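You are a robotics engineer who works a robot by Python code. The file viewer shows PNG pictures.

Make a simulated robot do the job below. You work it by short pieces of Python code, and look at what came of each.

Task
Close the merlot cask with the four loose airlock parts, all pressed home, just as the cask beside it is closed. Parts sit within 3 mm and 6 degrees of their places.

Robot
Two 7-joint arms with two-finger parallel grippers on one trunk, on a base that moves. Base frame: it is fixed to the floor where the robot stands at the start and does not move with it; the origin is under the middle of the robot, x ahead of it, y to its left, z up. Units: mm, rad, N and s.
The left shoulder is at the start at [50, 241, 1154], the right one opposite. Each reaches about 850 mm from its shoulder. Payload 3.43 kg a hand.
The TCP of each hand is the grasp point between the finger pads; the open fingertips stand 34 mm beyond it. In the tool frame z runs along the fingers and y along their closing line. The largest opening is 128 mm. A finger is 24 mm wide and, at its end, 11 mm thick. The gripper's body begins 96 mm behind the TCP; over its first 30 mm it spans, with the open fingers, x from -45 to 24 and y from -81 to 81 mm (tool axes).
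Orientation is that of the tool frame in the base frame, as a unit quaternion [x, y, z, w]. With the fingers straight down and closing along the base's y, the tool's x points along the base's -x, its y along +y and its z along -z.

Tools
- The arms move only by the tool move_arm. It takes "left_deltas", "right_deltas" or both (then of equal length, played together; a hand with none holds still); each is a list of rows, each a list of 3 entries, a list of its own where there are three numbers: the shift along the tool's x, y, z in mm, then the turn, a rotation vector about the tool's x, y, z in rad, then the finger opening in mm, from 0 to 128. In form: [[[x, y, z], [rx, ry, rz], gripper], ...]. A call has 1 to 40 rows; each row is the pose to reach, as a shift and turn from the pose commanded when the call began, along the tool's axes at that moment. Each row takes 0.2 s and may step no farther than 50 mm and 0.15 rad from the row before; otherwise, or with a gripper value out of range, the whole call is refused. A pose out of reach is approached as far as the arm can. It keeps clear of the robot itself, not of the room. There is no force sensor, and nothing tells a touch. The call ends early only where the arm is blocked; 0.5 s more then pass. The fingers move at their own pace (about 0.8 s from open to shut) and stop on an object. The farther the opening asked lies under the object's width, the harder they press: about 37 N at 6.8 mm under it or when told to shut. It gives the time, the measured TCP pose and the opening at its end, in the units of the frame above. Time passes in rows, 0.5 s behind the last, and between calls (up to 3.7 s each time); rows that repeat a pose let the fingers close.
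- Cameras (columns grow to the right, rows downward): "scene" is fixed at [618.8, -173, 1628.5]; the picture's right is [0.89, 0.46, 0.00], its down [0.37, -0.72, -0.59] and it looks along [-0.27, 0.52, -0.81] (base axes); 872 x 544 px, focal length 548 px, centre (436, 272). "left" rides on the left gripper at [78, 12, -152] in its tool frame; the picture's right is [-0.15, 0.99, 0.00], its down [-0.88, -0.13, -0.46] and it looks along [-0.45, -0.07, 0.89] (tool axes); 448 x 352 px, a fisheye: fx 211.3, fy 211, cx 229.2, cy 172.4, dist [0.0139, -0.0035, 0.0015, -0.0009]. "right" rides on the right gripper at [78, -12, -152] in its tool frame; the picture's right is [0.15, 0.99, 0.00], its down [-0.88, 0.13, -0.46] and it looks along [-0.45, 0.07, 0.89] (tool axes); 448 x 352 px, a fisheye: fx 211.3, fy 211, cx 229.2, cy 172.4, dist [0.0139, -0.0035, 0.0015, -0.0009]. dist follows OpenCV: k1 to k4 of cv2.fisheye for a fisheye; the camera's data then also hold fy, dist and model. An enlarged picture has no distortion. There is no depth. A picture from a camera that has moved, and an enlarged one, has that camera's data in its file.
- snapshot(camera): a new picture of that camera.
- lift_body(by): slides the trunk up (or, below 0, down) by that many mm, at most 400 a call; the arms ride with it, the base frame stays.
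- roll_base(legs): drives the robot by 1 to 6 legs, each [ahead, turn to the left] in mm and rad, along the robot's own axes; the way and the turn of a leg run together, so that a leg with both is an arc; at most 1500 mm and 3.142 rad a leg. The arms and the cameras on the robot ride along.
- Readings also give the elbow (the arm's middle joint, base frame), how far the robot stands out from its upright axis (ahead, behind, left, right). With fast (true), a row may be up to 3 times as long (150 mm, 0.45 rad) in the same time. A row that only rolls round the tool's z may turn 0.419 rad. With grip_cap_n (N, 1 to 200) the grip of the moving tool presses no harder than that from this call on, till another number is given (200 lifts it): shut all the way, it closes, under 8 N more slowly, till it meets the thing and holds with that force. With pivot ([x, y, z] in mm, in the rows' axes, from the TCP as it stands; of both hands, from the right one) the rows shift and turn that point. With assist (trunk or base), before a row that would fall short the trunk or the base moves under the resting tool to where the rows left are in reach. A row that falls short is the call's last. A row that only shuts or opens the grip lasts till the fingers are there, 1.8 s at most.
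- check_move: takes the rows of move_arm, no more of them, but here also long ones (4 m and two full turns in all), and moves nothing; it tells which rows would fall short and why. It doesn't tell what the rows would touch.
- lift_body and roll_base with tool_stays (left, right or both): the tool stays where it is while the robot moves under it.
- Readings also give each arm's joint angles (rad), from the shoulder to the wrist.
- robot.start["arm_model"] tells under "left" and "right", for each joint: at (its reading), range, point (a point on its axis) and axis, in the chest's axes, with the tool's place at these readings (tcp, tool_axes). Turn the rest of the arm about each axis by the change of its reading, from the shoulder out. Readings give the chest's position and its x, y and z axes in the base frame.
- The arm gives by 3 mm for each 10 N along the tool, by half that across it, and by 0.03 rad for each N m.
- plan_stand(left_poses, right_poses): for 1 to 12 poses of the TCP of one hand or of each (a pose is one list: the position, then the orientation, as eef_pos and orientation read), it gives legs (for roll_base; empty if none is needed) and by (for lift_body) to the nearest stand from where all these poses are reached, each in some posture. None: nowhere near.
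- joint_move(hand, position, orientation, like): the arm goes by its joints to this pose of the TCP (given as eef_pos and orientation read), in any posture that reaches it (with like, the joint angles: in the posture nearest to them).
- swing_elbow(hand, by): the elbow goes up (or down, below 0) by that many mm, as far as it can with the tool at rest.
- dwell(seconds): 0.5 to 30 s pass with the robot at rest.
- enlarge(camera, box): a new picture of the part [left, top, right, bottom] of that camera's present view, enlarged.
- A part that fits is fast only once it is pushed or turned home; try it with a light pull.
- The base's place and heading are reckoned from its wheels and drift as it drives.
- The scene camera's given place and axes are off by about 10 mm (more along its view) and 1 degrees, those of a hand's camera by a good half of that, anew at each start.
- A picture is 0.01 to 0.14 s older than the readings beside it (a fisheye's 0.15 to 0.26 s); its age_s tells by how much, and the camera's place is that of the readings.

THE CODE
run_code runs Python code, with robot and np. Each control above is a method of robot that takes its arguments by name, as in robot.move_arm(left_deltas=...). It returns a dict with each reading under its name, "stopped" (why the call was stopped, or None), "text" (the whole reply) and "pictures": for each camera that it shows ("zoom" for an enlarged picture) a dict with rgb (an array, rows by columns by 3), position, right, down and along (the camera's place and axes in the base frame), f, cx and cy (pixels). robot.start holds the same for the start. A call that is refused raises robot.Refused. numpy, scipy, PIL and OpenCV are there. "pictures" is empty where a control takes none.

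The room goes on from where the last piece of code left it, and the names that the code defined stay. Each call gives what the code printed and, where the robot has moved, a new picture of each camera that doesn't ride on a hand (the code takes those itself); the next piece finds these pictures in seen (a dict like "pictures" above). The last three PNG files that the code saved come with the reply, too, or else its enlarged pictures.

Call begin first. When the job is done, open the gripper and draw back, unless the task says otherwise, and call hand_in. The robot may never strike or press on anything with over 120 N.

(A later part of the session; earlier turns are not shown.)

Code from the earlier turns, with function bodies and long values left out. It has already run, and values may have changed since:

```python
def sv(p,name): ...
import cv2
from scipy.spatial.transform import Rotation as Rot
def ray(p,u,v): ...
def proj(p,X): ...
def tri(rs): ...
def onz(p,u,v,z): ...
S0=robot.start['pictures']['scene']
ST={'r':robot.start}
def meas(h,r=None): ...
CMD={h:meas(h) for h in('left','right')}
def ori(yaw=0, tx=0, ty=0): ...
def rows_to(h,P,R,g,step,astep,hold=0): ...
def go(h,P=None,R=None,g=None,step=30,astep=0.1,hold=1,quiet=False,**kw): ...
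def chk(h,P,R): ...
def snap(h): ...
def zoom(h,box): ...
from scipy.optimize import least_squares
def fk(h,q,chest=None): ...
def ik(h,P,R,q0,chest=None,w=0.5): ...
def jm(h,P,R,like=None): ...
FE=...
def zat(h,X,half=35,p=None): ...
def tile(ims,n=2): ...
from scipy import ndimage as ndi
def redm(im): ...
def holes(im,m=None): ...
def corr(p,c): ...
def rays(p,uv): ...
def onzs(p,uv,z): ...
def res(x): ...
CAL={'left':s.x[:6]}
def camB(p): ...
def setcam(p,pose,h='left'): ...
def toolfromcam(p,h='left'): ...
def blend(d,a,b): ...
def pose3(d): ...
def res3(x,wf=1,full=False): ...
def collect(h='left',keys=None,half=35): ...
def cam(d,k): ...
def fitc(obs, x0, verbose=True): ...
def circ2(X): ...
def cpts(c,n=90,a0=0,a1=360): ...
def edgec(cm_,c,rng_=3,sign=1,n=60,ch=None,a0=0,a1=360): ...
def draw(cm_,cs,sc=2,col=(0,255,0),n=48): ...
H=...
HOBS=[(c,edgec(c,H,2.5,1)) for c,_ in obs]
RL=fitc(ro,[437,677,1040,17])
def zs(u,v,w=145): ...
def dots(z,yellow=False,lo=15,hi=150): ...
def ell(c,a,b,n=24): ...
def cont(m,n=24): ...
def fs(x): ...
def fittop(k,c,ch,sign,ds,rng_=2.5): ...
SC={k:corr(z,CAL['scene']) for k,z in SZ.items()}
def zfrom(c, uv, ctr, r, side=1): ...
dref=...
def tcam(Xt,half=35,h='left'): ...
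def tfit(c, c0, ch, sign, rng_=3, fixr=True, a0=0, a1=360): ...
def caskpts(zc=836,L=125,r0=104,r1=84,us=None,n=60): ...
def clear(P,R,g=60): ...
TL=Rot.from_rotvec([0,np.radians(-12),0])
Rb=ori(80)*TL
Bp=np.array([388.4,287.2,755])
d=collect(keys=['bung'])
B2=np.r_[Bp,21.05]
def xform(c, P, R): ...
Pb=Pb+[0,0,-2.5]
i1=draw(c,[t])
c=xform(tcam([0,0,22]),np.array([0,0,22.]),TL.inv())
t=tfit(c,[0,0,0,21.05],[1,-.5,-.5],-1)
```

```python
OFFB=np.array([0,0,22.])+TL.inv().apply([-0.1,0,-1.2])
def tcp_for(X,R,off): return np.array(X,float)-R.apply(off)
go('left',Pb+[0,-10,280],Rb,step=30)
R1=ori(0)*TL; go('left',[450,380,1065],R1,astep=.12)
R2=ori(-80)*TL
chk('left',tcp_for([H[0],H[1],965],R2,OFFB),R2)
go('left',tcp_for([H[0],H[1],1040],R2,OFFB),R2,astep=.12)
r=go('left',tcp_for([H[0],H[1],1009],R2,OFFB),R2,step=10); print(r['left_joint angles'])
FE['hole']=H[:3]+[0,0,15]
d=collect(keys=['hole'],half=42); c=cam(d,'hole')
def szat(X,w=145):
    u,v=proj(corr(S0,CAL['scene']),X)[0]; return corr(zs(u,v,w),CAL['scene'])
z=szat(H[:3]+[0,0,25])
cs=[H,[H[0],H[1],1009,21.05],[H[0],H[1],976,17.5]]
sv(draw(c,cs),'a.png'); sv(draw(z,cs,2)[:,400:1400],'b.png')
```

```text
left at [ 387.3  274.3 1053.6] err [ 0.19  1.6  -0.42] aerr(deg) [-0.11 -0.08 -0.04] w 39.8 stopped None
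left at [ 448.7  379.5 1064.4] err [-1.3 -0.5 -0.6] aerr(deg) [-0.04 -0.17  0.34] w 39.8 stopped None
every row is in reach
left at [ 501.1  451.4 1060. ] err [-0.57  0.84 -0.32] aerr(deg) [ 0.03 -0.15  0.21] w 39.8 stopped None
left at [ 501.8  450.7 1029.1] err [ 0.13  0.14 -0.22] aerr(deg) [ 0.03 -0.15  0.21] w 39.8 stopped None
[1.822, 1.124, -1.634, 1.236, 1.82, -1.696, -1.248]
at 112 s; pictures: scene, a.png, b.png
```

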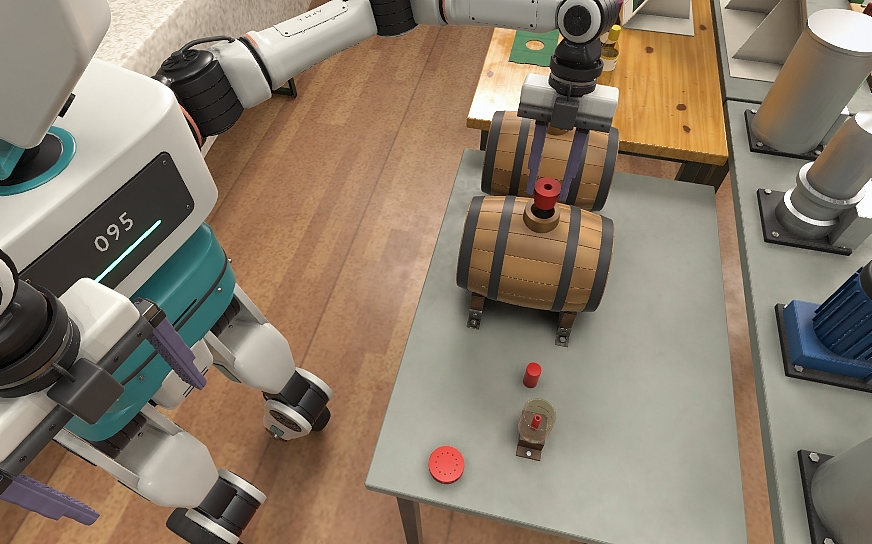

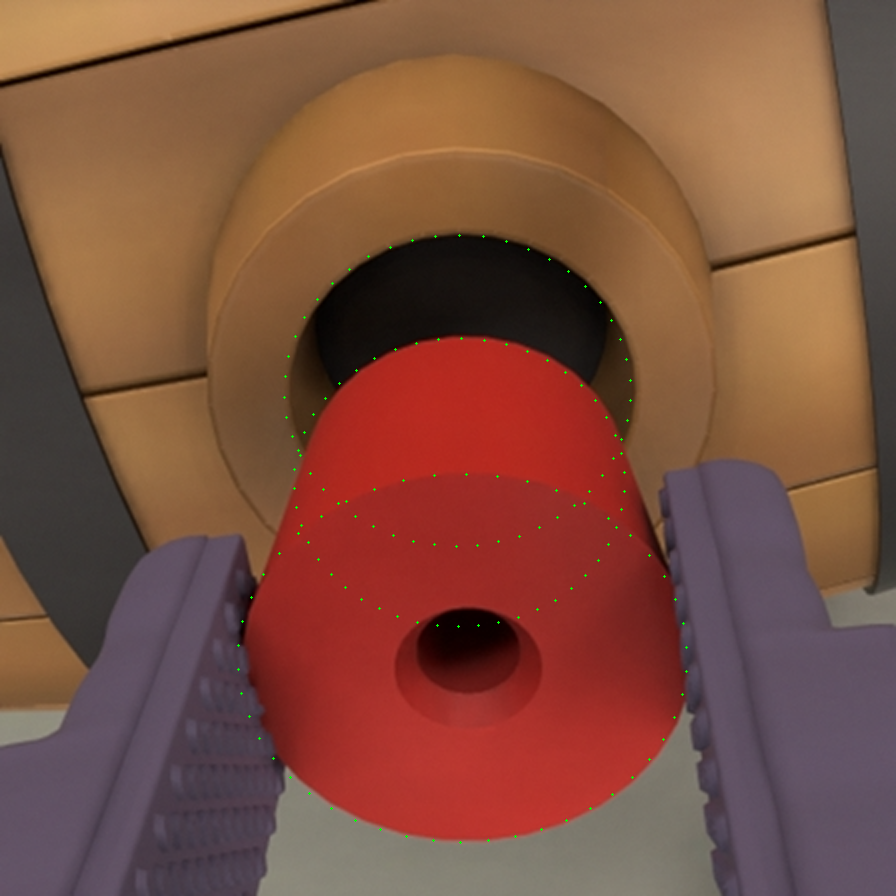

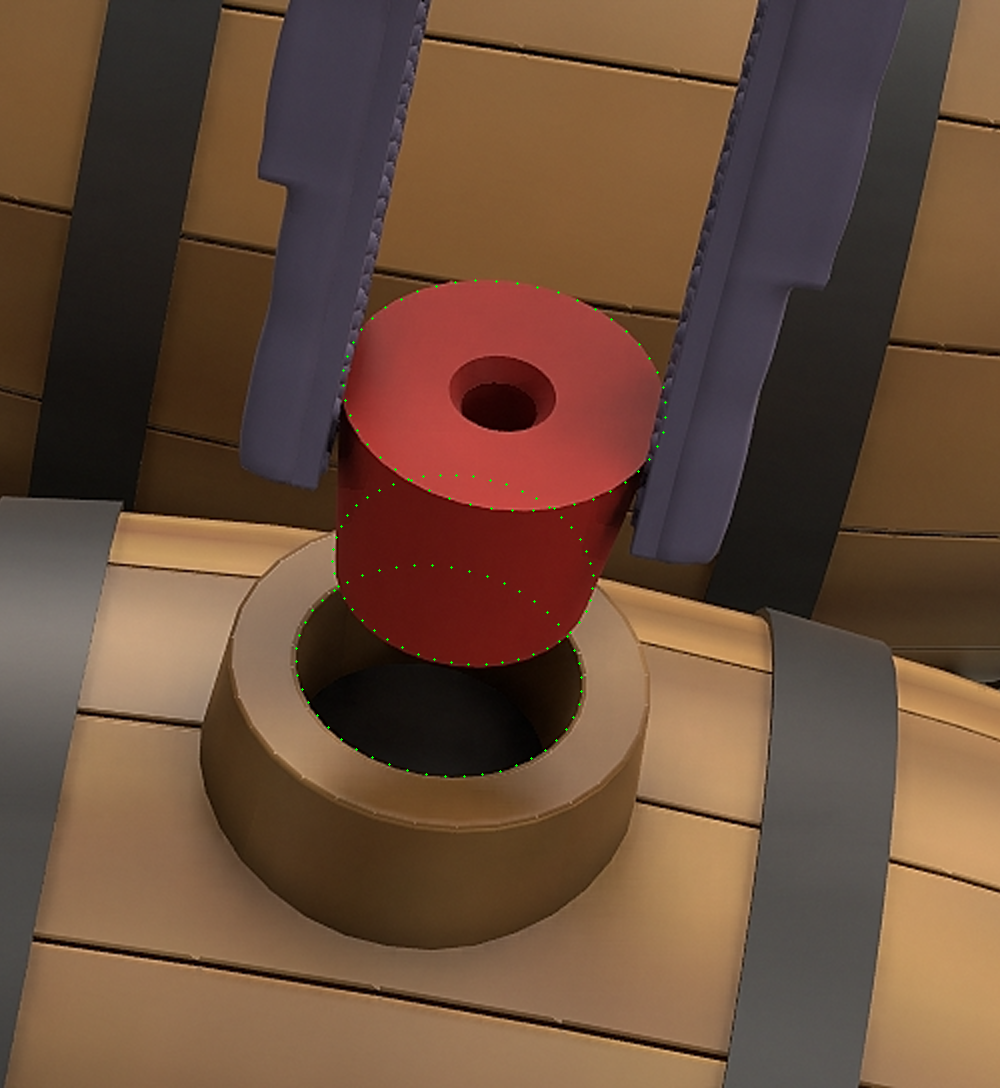

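```python
def ztop(z0,r=21.05,ch=[1,-.5,-.5],ctr=None,a0=200,a1=340,rng_=4):
    z=szat(np.r_[H[:2],z0]); c=np.r_[H[:2] if ctr is None else ctr,z0,r]
    for it in range(3):
        uv=np.vstack([edgec(z,c,rng_,-1,ch=ch,a0=50,a1=150,n=25),edgec(z,c,rng_,-1,ch=ch,a0=230,a1=330,n=25)])
        f=lambda x:np.hypot(*(onzs(z,uv,x[1])[:,:2]-[x[0],c[1]]).T)-r
        s=least_squares(f,[c[0],c[2]],loss='cauchy',f_scale=.3); c[0],c[2]=s.x; rng_=2
    return c,z
ims=[]
for zt in (990,980,975,971):
    r=go('left',tcp_for([H[0],H[1],zt],R2,OFFB),R2,step=3)
    c,z=ztop(max(zt,974)); print('cmd',zt,'seen',c,'tcp-derived',(meas('left')[0]+R2.apply(OFFB))[2]); ims.append(draw(z,[c,H],1)[60:500,220:660])
sv(tile(ims,2),'a.png')
```

```text
left at [ 502.3  451.6 1010.7] err [0.63 1.04 0.38] aerr(deg) [ 0.03 -0.15  0.21] w 39.8 stopped None
cmd 990 seen [502.32 445.95 990.07  21.05] tcp-derived 990.3807527838563
left at [ 502.   450.9 1002.7] err [0.33 0.34 2.38] aerr(deg) [-0.04 -0.23  0.22] w 39.8 stopped None
cmd 980 seen [502.15 445.95 982.54  21.05] tcp-derived 982.3807527838563
left at [501.  450.6 999.2] err [-0.67  0.04  3.88] aerr(deg) [ 0.21 -0.28  0.39] w 39.8 stopped None
cmd 975 seen [502.13 445.95 979.16  21.05] tcp-derived 978.8807527838563
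left at [502.1 450.9 997.8] err [0.43 0.34 6.48] aerr(deg) [-0.03 -0.4   0.24] w 39.8 stopped None
cmd 971 seen [502.08 445.95 978.26  21.05] tcp-derived 977.4807527838562
at 116 s; pictures: scene, a.png
```

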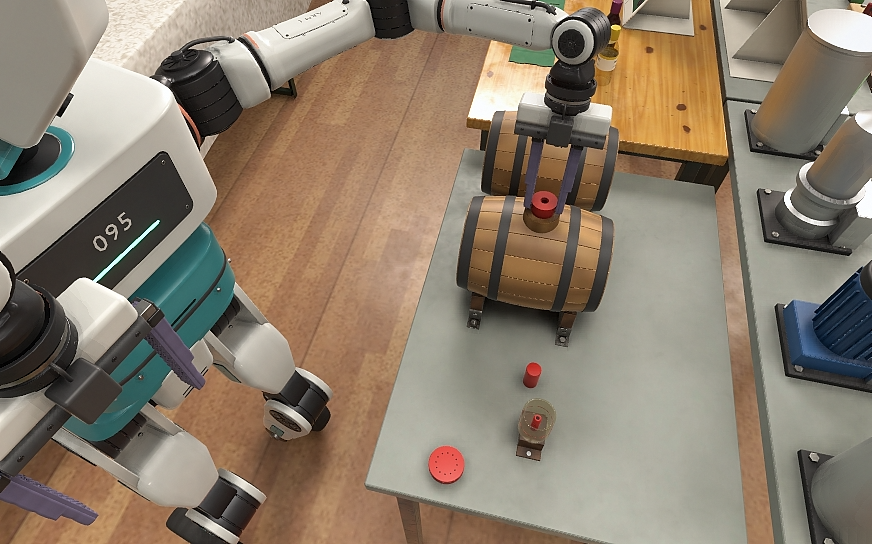

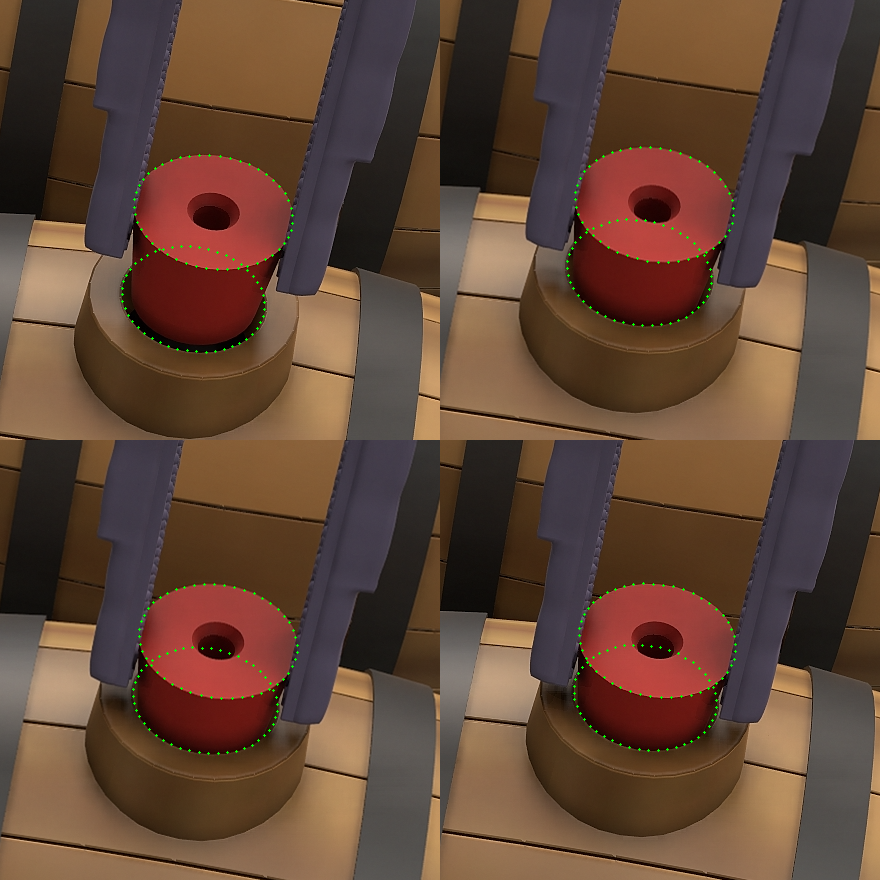

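```python
go('left',tcp_for([H[0],H[1],977],R2,OFFB),R2,step=3)
go('left',g=62,hold=4)
go('left',CMD['left'][0]+[0,0,35],R2,step=8)
c,z=ztop(978); print(c)
R3=ori(-80)
go('left',[H[0],H[1],1030],R3,g=0,step=8,astep=.05,hold=5)
ims=[]
for zt in (982,974,968,964,960):
    r=go('left',[H[0],H[1],zt+34],R3,step=3,hold=2)
    zz=meas('left')[0][2]-34
    z=szat(np.r_[H[:2],975]); c=np.r_[H[:2],min(zz,978),21.05]
    uv=edgec(z,c,3,-1,ch=[1,-.5,-.5],a0=230,a1=330,n=25); zs_=np.median([zfrom(z,u,H,21.05) for u in uv])
    print('cmd',zt,'tip',zz,'force~',round((zz-zt)/.3),'seen',zs_); ims.append(draw(z,[np.r_[H[:2],974,21.05]],1)[60:500,220:660])
sv(tile(ims,3),'a.png')
```

```text
left at [502.2 450.9 997.7] err [0.53 0.34 0.38] aerr(deg) [ 0.03 -0.15  0.21] w 39.8 stopped None
left at [502.2 450.  997.4] err [ 0.53 -0.56  0.08] aerr(deg) [ 0.04 -0.18 -0.11] w 62.0 stopped None
left at [ 502.1  452.  1031.9] err [ 0.43  1.44 -0.42] aerr(deg) [ 0.12 -0.25 -0.1 ] w 62.0 stopped None
[502.13 445.95 978.2   21.05]
left at [ 502.   446.1 1030.3] err [-0.48  0.15  0.3 ] aerr(deg) [ 0.    0.   -0.18] w 0.0 stopped None
left at [ 502.3  446.6 1015.5] err [-0.18  0.65 -0.5 ] aerr(deg) [ 0.16  0.01 -0.18] w 0.0 stopped None
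cmd 982 tip 981.5 force~ -2 seen 978.2093665035909
left at [ 502.9  445.7 1011.9] err [ 0.42 -0.25  3.9 ] aerr(deg) [ 0.12 -0.4  -0.18] w 0.0 stopped None
cmd 974 tip 977.9 force~ 13 seen 978.0046424721869
left at [ 503.2  445.1 1008.3] err [ 0.72 -0.85  6.3 ] aerr(deg) [ 0.44 -0.37 -0.18] w 0.0 stopped None
cmd 968 tip 974.3 force~ 21 seen 974.407720214324
left at [ 503.1  445.1 1006.7] err [ 0.62 -0.85  8.7 ] aerr(deg) [ 0.44 -0.37 -0.18] w 0.0 stopped None
cmd 964 tip 972.7 force~ 29 seen 971.2231018629973
left at [ 502.9  445.1 1006.6] err [ 0.42 -0.85 12.6 ] aerr(deg) [ 0.29 -0.54 -0.18] w 0.0 stopped None
cmd 960 tip 972.6 force~ 42 seen 971.1179600441085
at 127 s; pictures: scene, a.png
```

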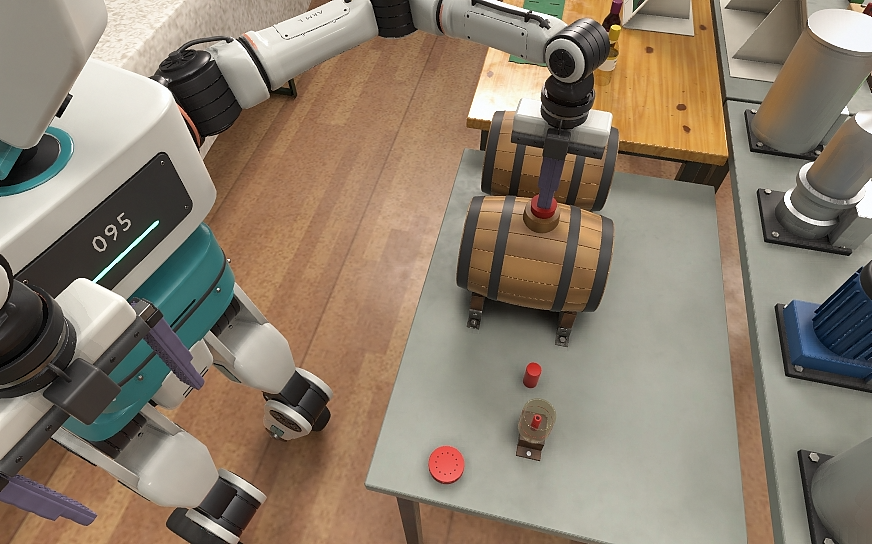

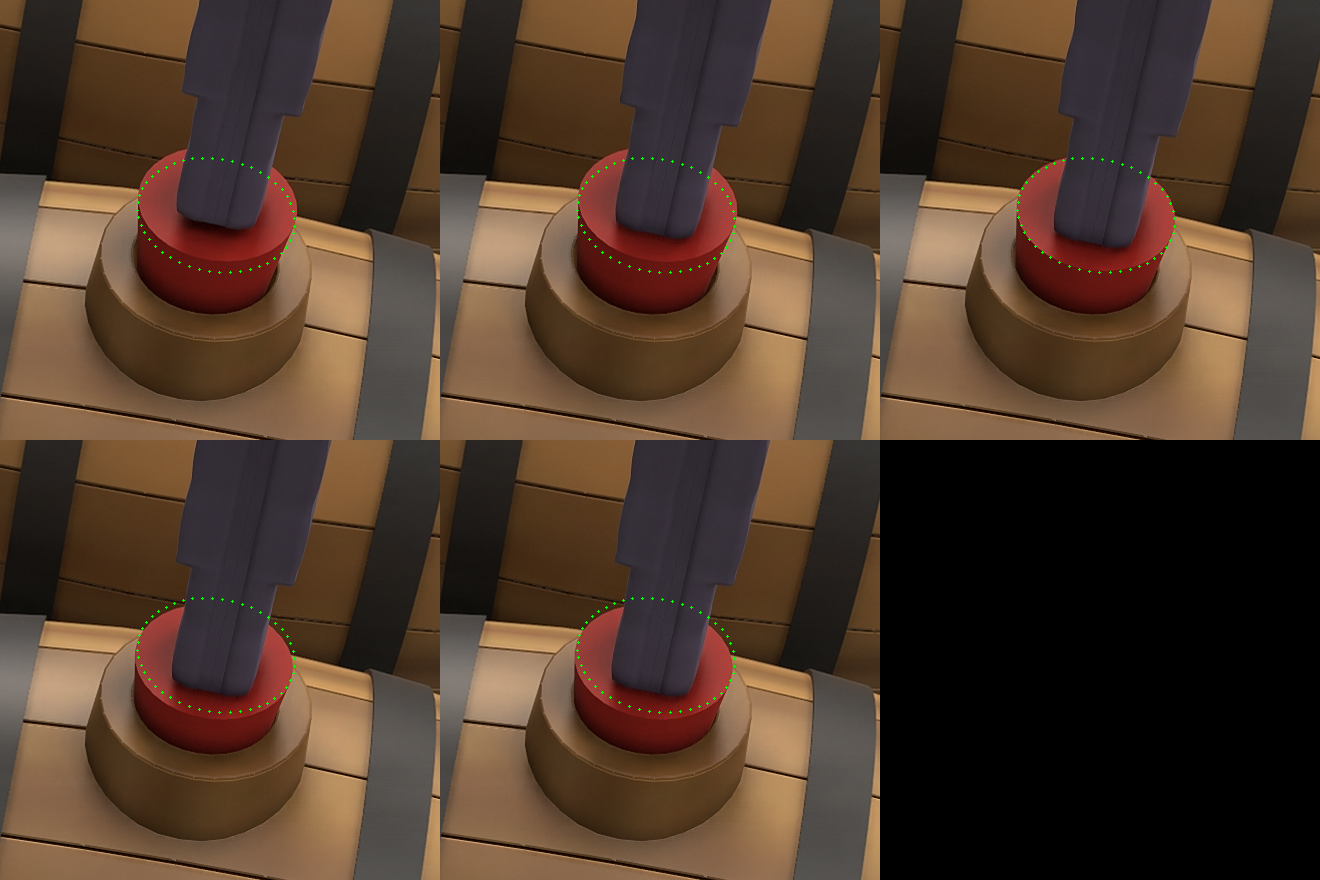

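```python
go('left',[H[0],H[1],1008],R3,step=4)
go('left',[H[0],H[1],1070],R3,step=15,g=90,hold=3)
c,z=ztop(972); print(c); 
d=collect(keys=['hole'],half=35); cc=cam(d,'hole')
BT2=fitc([(q,edgec(q,c,2,-1,ch=[1,-.5,-.5])) for q in (z,cc)],c)
zr=SC['ref']
sv(np.hstack([draw(z,[c,H],2)[:,500:1300],draw(zr,[[RL[0],RL[1],974,21.05],[RL[0],RL[1],955.9,19.57],[RL[0],RL[1],955.9,28.5],np.r_[RL[:3],28.6]],2)[:,500:1300]]),'a.png'); sv(draw(cc,[c]),'b.png')
```

```text
left at [ 502.9  445.7 1009.7] err [ 0.42 -0.25  1.7 ] aerr(deg) [ 0.09 -0.07 -0.18] w 0.0 stopped None
left at [ 502.2  446.6 1070.2] err [-0.28  0.65  0.2 ] aerr(deg) [ 0.01 -0.16 -0.18] w 89.8 stopped None
[502.26 445.95 971.31  21.05]
   [-0.11 -0.02 21.22]
   [ 0.14  0.12 21.31]
circle [502.33 446.33 970.91  21.24] rms 0.3
at 131 s; pictures: scene, a.png, b.png
```

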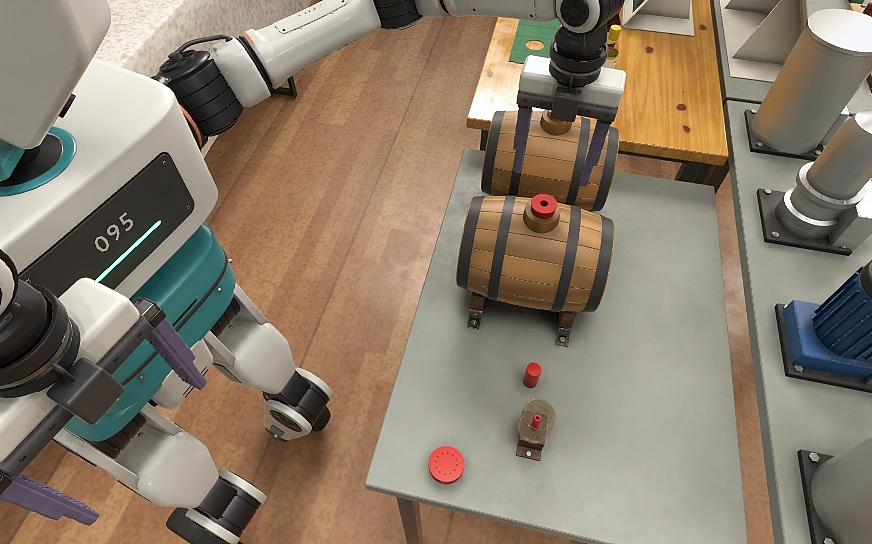

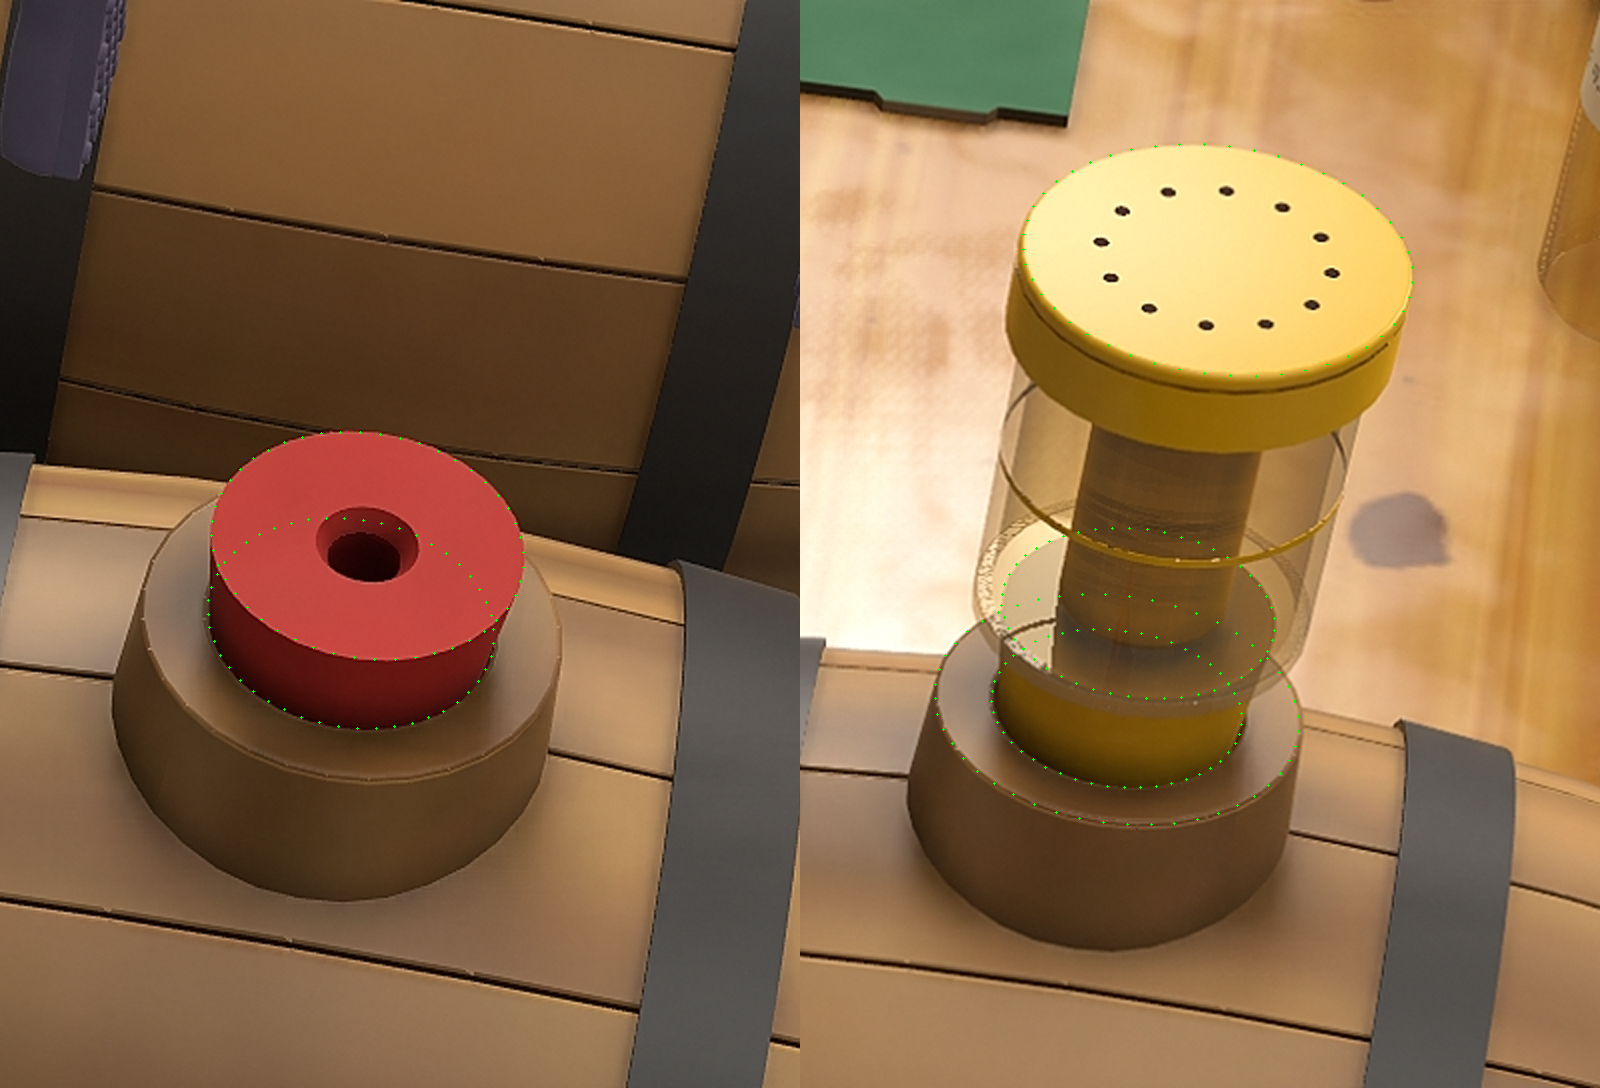

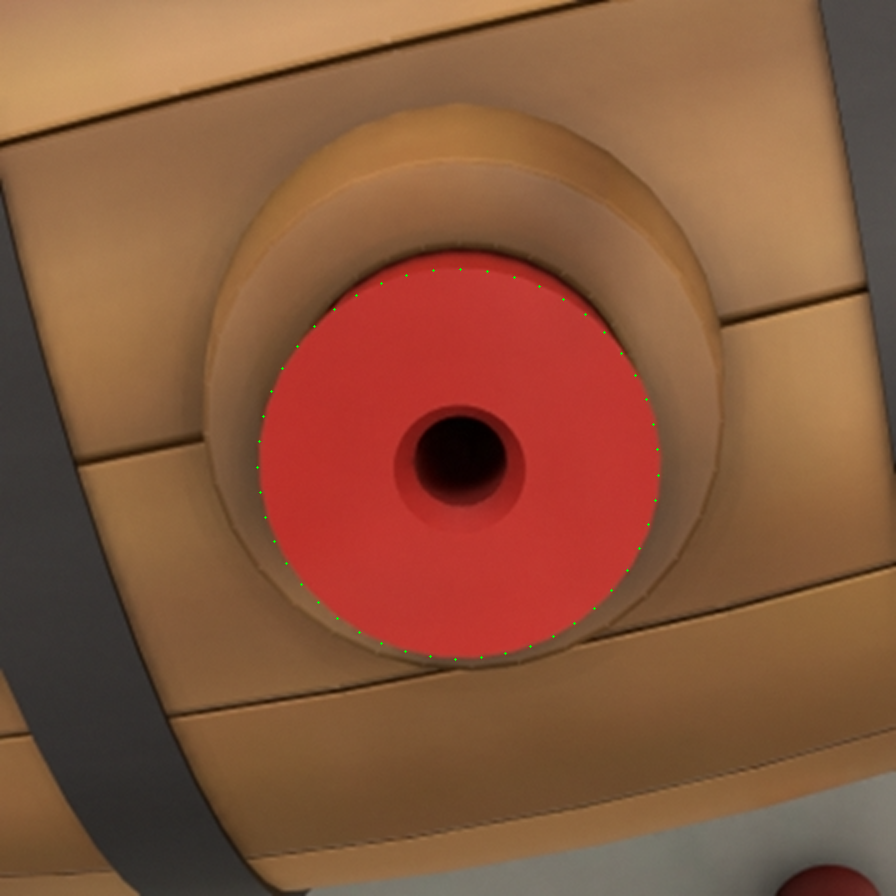

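```python
fo=[]
for q,_ in HOBS:
    im=q['rgb'].astype(float); m=(np.abs(im[...,0]-im[...,2])<10)&(im.mean(2)<70); lab,n=ndi.label(m); m=ndi.binary_fill_holes(lab==lab[225,240])
    ct=cont(m,80); X=onzs(q,ct,H[2]); rr=np.hypot(*(X[:,:2]-H[:2]).T); fo.append((q,ct[rr<18.3]))
FL=fitc(fo,[H[0],H[1],938,18],False)
c=cam(dref,'ref')
# pixel picks (from the 180-degree turned double-size picture)
def pk(u,v): return np.array([(895-(u-896)+.5)/2-.5,(895-v+.5)/2-.5])
big=cv2.resize(c['rgb'],None,fx=4,fy=4,interpolation=cv2.INTER_CUBIC)[::-1,::-1]
sv(big[900:1600,500:1450],'a.png')
sv(draw(c,[[RL[0],RL[1],974.7,21.05],[RL[0],RL[1],956.7,28.7]],4,n=120)[::-1,::-1][900:1600,500:1450],'b.png')
```

```text
circle [502.54 446.09 938.78  17.  ] rms 0.26
at 131 s; pictures: a.png, b.png
```

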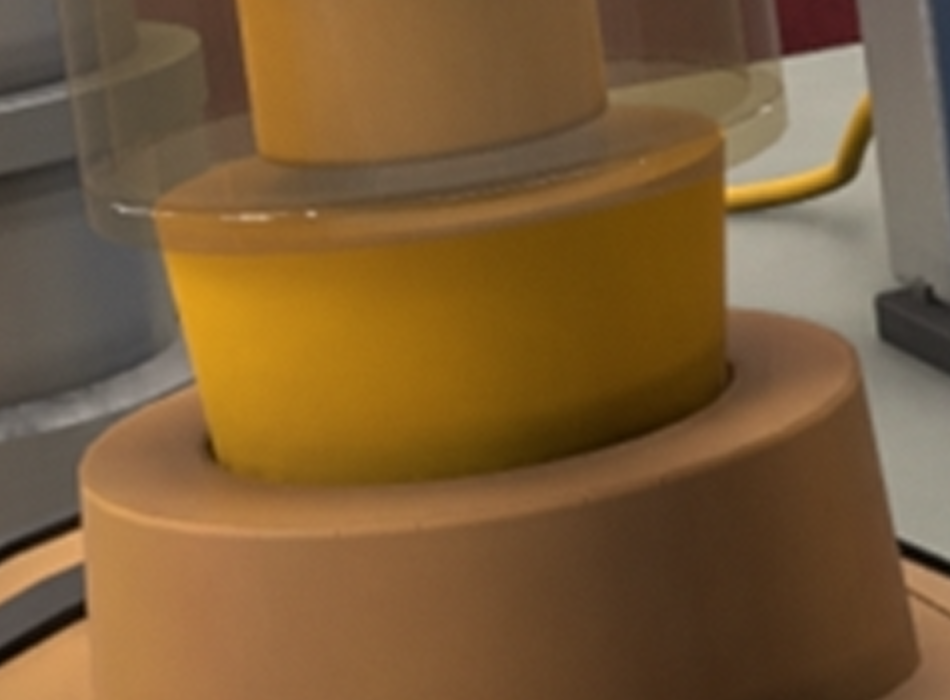

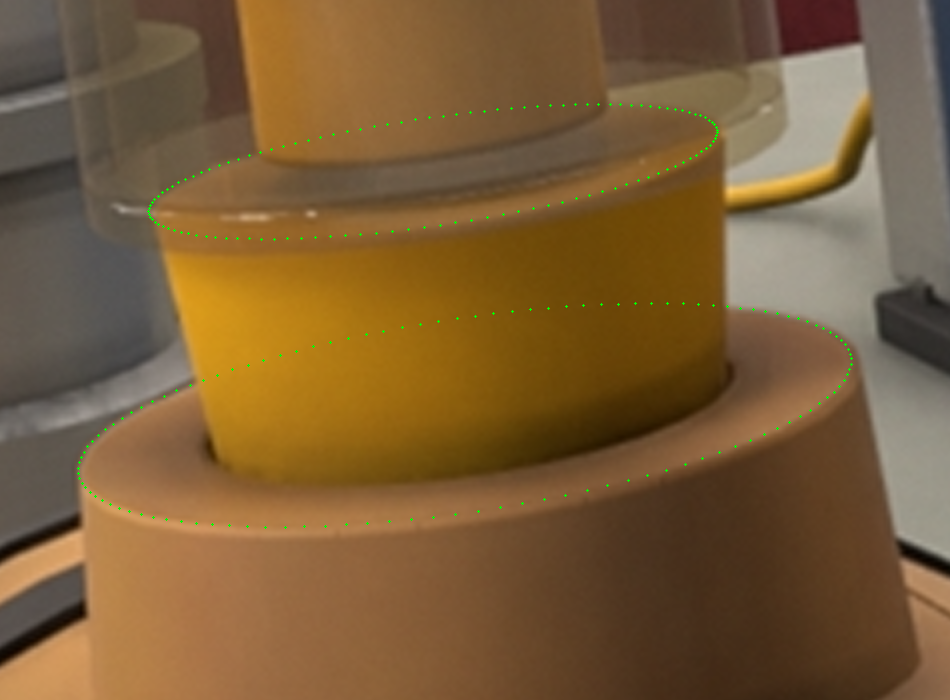

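```python
q=SC['hole']; im=q['rgb'].astype(float); m=(np.abs(im[...,0]-im[...,2])<8)&(im.mean(2)<70); lab,n=ndi.label(m); m=ndi.binary_fill_holes(lab==lab[285,440])
ct=cont(m,80); X=onzs(q,ct,H[2]); rr=np.hypot(*(X[:,:2]-H[:2]).T); fo2=fo+[(q,ct[rr<18.3])]*3
FL=fitc(fo2,[H[0],H[1],938,18],False)
o2=[(c_,edgec(c_,FL,1.5,1,ch=[1,0,-1],a0=np.degrees(np.arctan2(*(H[:2]-c_['position'][:2])[::-1]))-50,a1=np.degrees(np.arctan2(*(H[:2]-c_['position'][:2])[::-1]))+50,n=20)) for c_,_ in fo+[(q,0)]*3]
FL=fitc(o2,FL,False)
sv(np.hstack([draw(q,[FL],2)[150:1046,500:1300],draw(HOBS[1][0],[FL])]),'a.png')
```

```text
circle [502.67 446.08 938.13  17.06] rms 0.24
circle [502.57 445.93 938.34  17.49] rms 0.18
at 131 s; pictures: a.png
```

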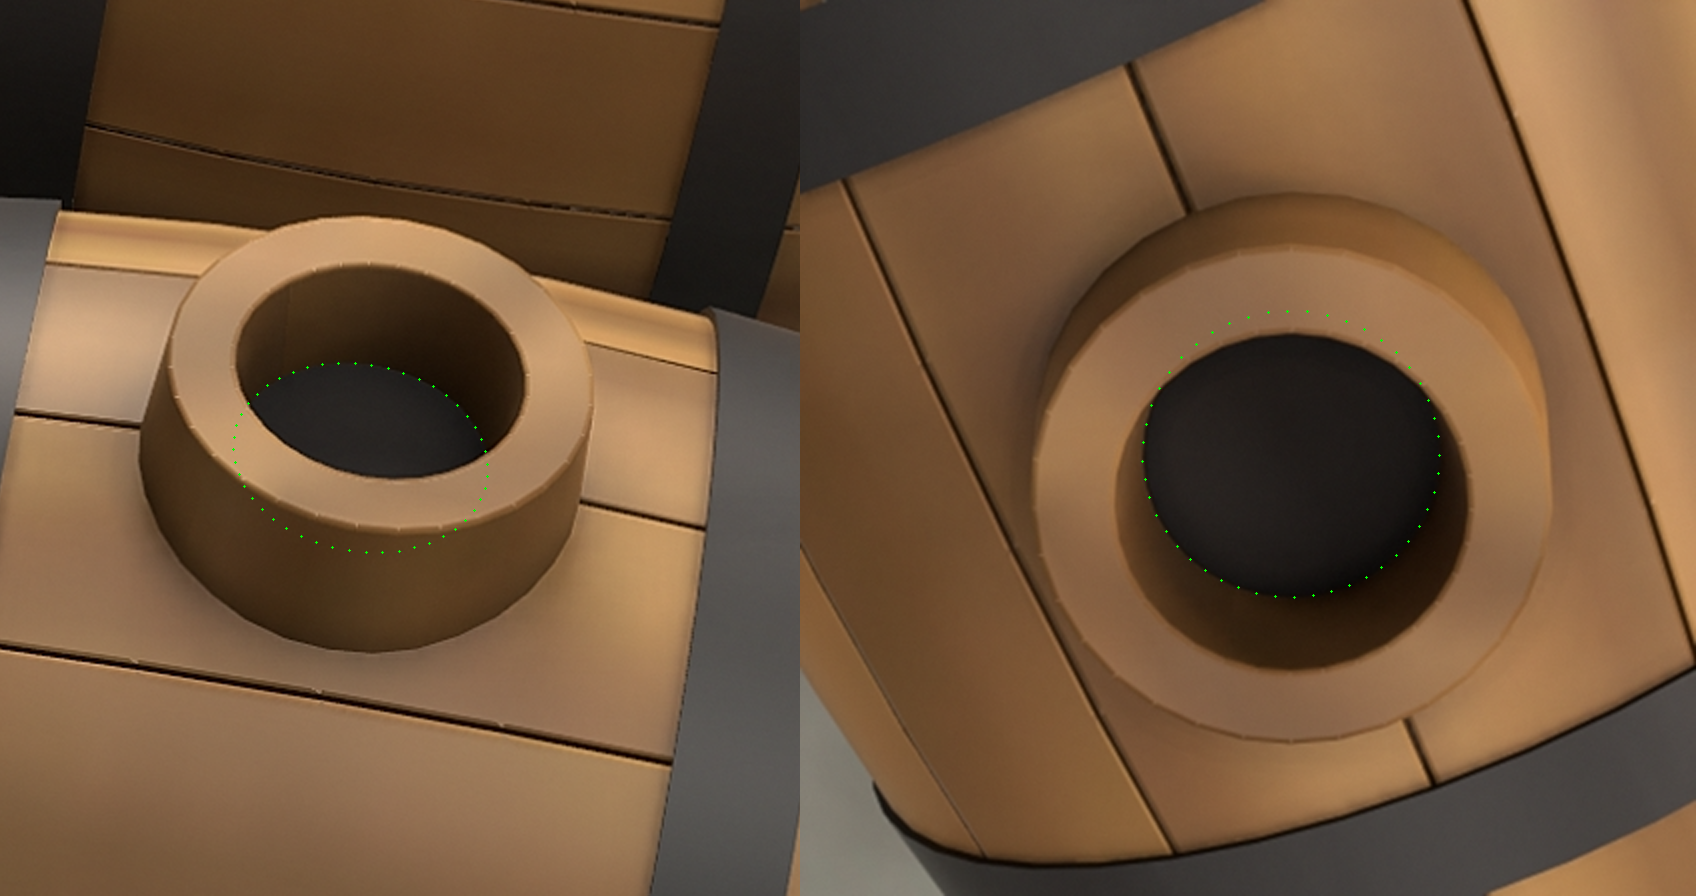

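```python
go('left',[560,250,1070],R3,g=84)
TB=np.array([619.4,176.0])
chk('left',[TB[0],TB[1],809],R3)
r=go('left',[TB[0],TB[1],865],R3,step=25); print(r['left_joint angles'])
FE['tube']=np.array([619.4,176,790])
d=collect(keys=['tube'],half=40); c=cam(d,'tube')
def tubetop(c,z0):
    hs=[h for h in holes(c['rgb']) if 200<h[2]<2500]; h=min(hs,key=lambda h:np.hypot(h[0]-224,h[1]-224)); return circ2(onzs(c,cont(h[3]),z0))
print(tubetop(c,798.8))
sv(draw(c,[np.r_[TB,814.5,25.8],np.r_[TB,798.8,2.8],np.r_[TB,754,25.7]]),'a.png')
```

```text
left at [ 559.   250.9 1068.9] err [-1.   0.9 -1.1] aerr(deg) [ 0.09 -0.07 -0.18] w 83.8 stopped None
every row is in reach
left at [618.5 176.4 866. ] err [-0.9  0.4  1. ] aerr(deg) [ 0.09 -0.07 -0.18] w 83.8 stopped None
[1.534, 0.283, -1.756, 0.82, 1.677, -1.401, -0.869]
[620.16 176.16   2.98]
at 136 s; pictures: scene, a.png
```

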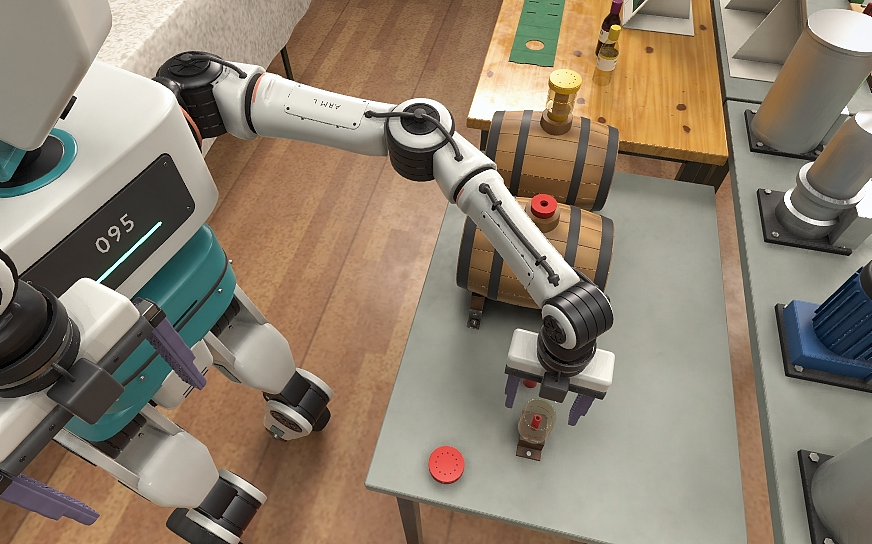

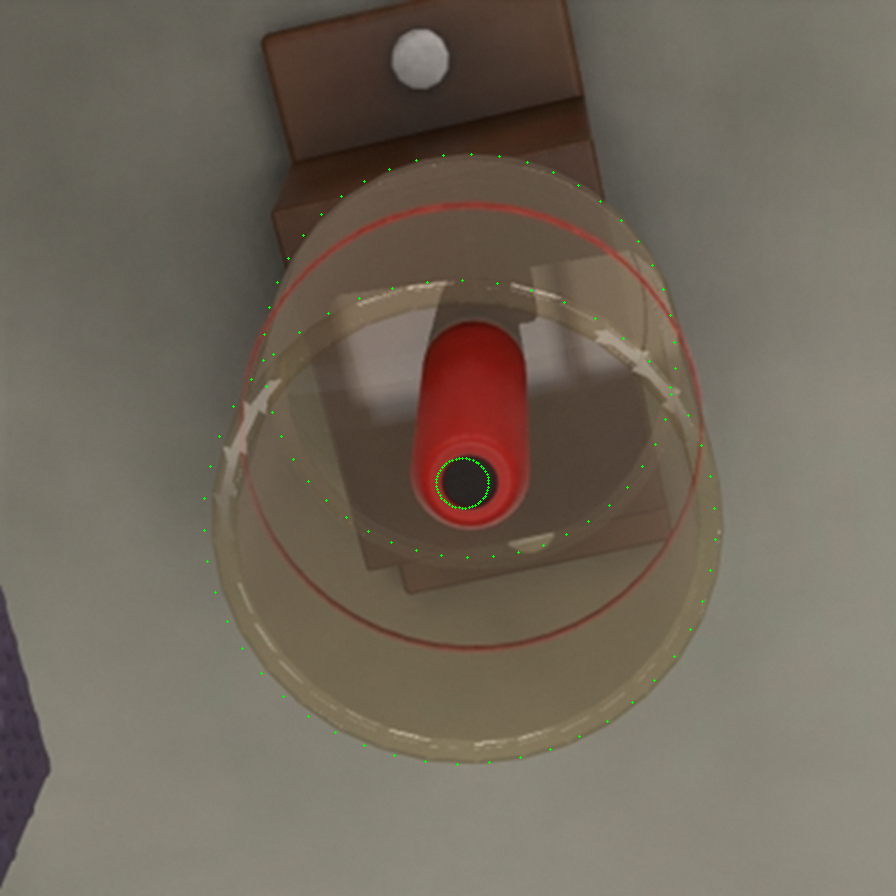

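```python
go('left',[619.8,176.1,810],R3,step=8)
c=tcam([0,0,15],48); print(tubetop(c,810-798.8))
sv(draw(c,[[0,0,810-814.5,25.8],[0,0,810-798.8,2.8],[0,0,810-754,25.7]]),'a.png')
```

```text
left at [619.4 176.4 811.1] err [-0.4  0.3  1.1] aerr(deg) [ 0.09 -0.07 -0.34] w 83.8 stopped None
[2.88 0.59 2.9 ]
at 137 s; pictures: scene, a.png
```

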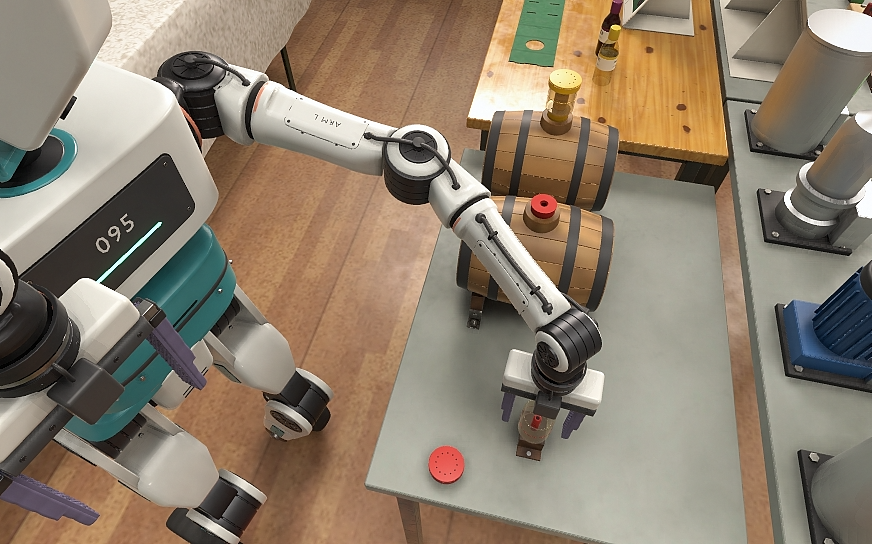

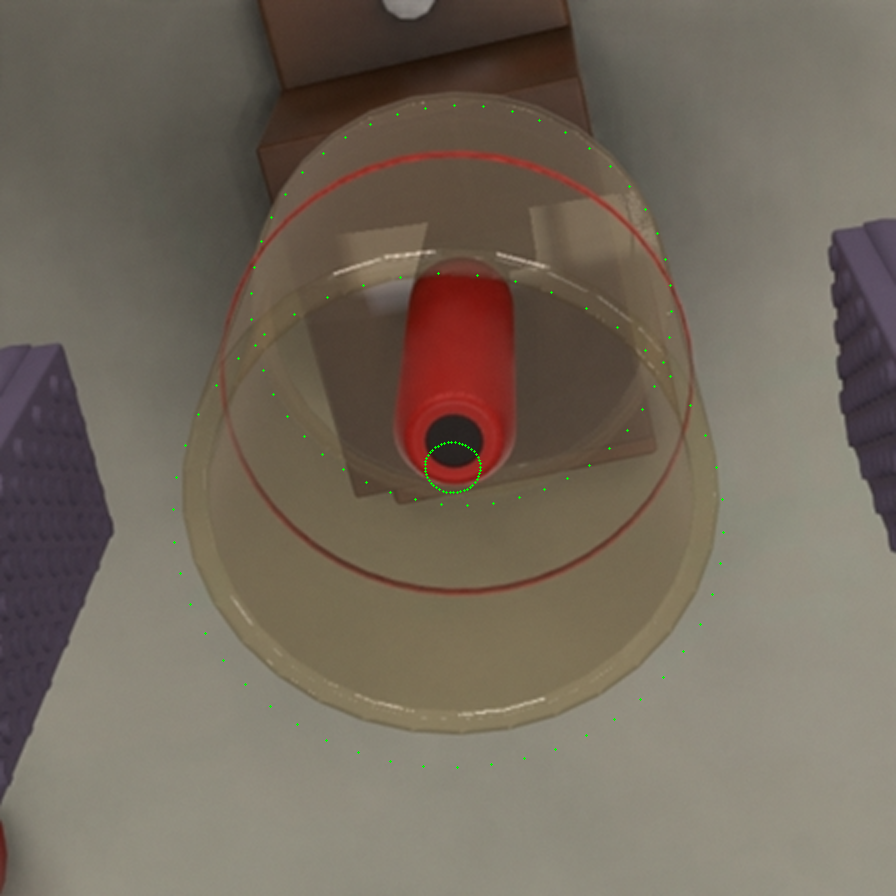

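```python
ST['r']=robot.dwell(seconds=1); print(meas('left')[0])
c=tcam([0,0,15],48); print(tubetop(c,810-798.8))
sv(draw(c,[[0,0,810-814.5,25.8],[0,0,810-798.8,2.8],[0,0,810-754,25.7]]),'a.png')
```

```text
[619.8 175.9 811.8]
[0.51 0.16 2.96]
at 138 s; pictures: scene, a.png
```

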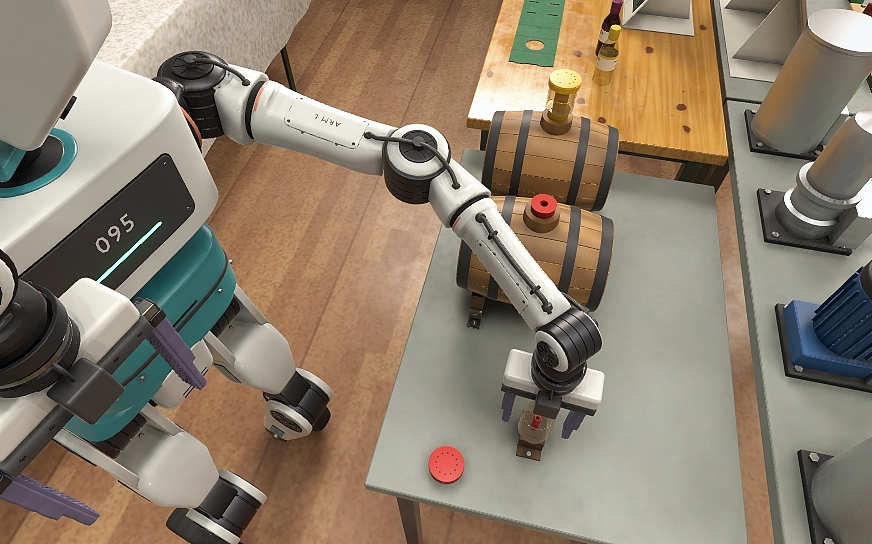

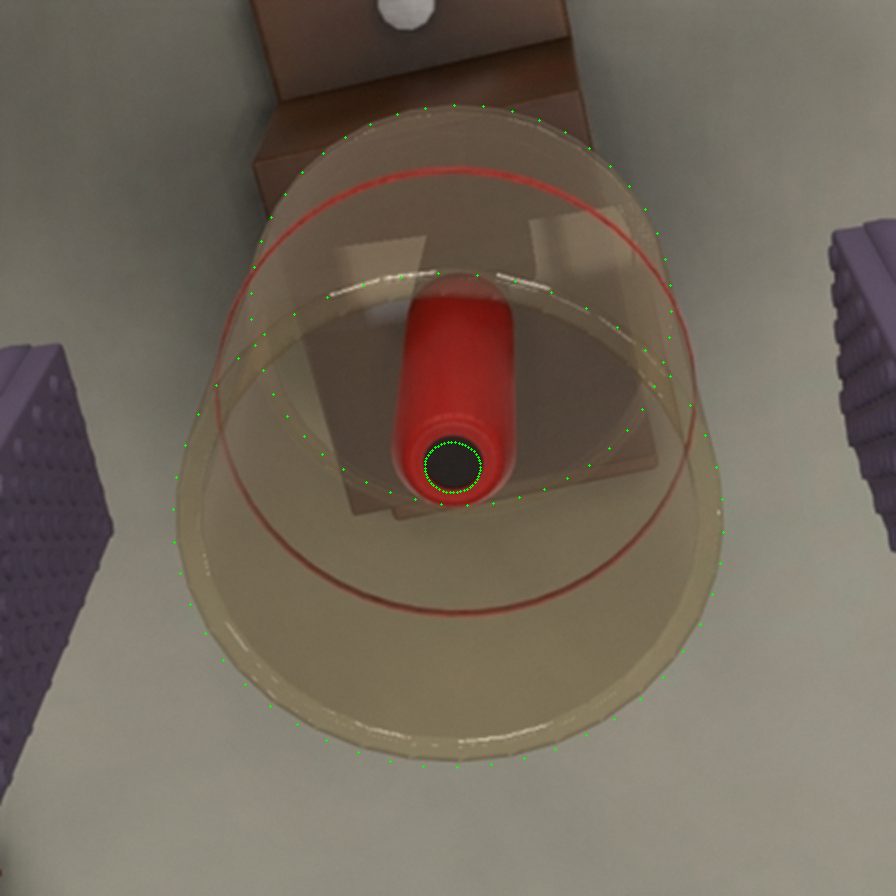

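```python
def rest(t=.7): ST['r']=robot.dwell(seconds=t)
go('left',g=58,hold=2)
go('left',g=0,hold=5,grip_cap_n=30)
go('left',[619.8,176.1,825],R3,step=3)
go('left',[619.8,176.1,880],R3,step=8); rest()
c=tcam([0,0,25],48); print(tubetop(c,11.8))
sv(draw(c,[[0,0,-4,25.8],[0,0,11.8,2.8],[0,0,56.5,25.7]]),'a.png')
z=szat([619.8,176,830]); sv(z,'b.png')
```

```text
left at [619.8 176.1 811.3] err [0.  0.  1.3] aerr(deg) [ 0.09 -0.07 -0.18] w 62.7 stopped None
left at [621.4 176.3 808.9] err [ 1.6  0.2 -1.1] aerr(deg) [ 0.09 -0.07 -0.18] w 51.0 stopped None
left at [618.9 175.6 824.6] err [-0.9 -0.5 -0.4] aerr(deg) [ 0.1  -0.24 -0.18] w 51.0 stopped None
left at [618.1 175.8 879.7] err [-1.7 -0.3 -0.3] aerr(deg) [ 0.01 -0.16 -0.18] w 51.0 stopped None
[-0.1   0.02  3.06]
at 146 s; pictures: scene, a.png, b.png
```

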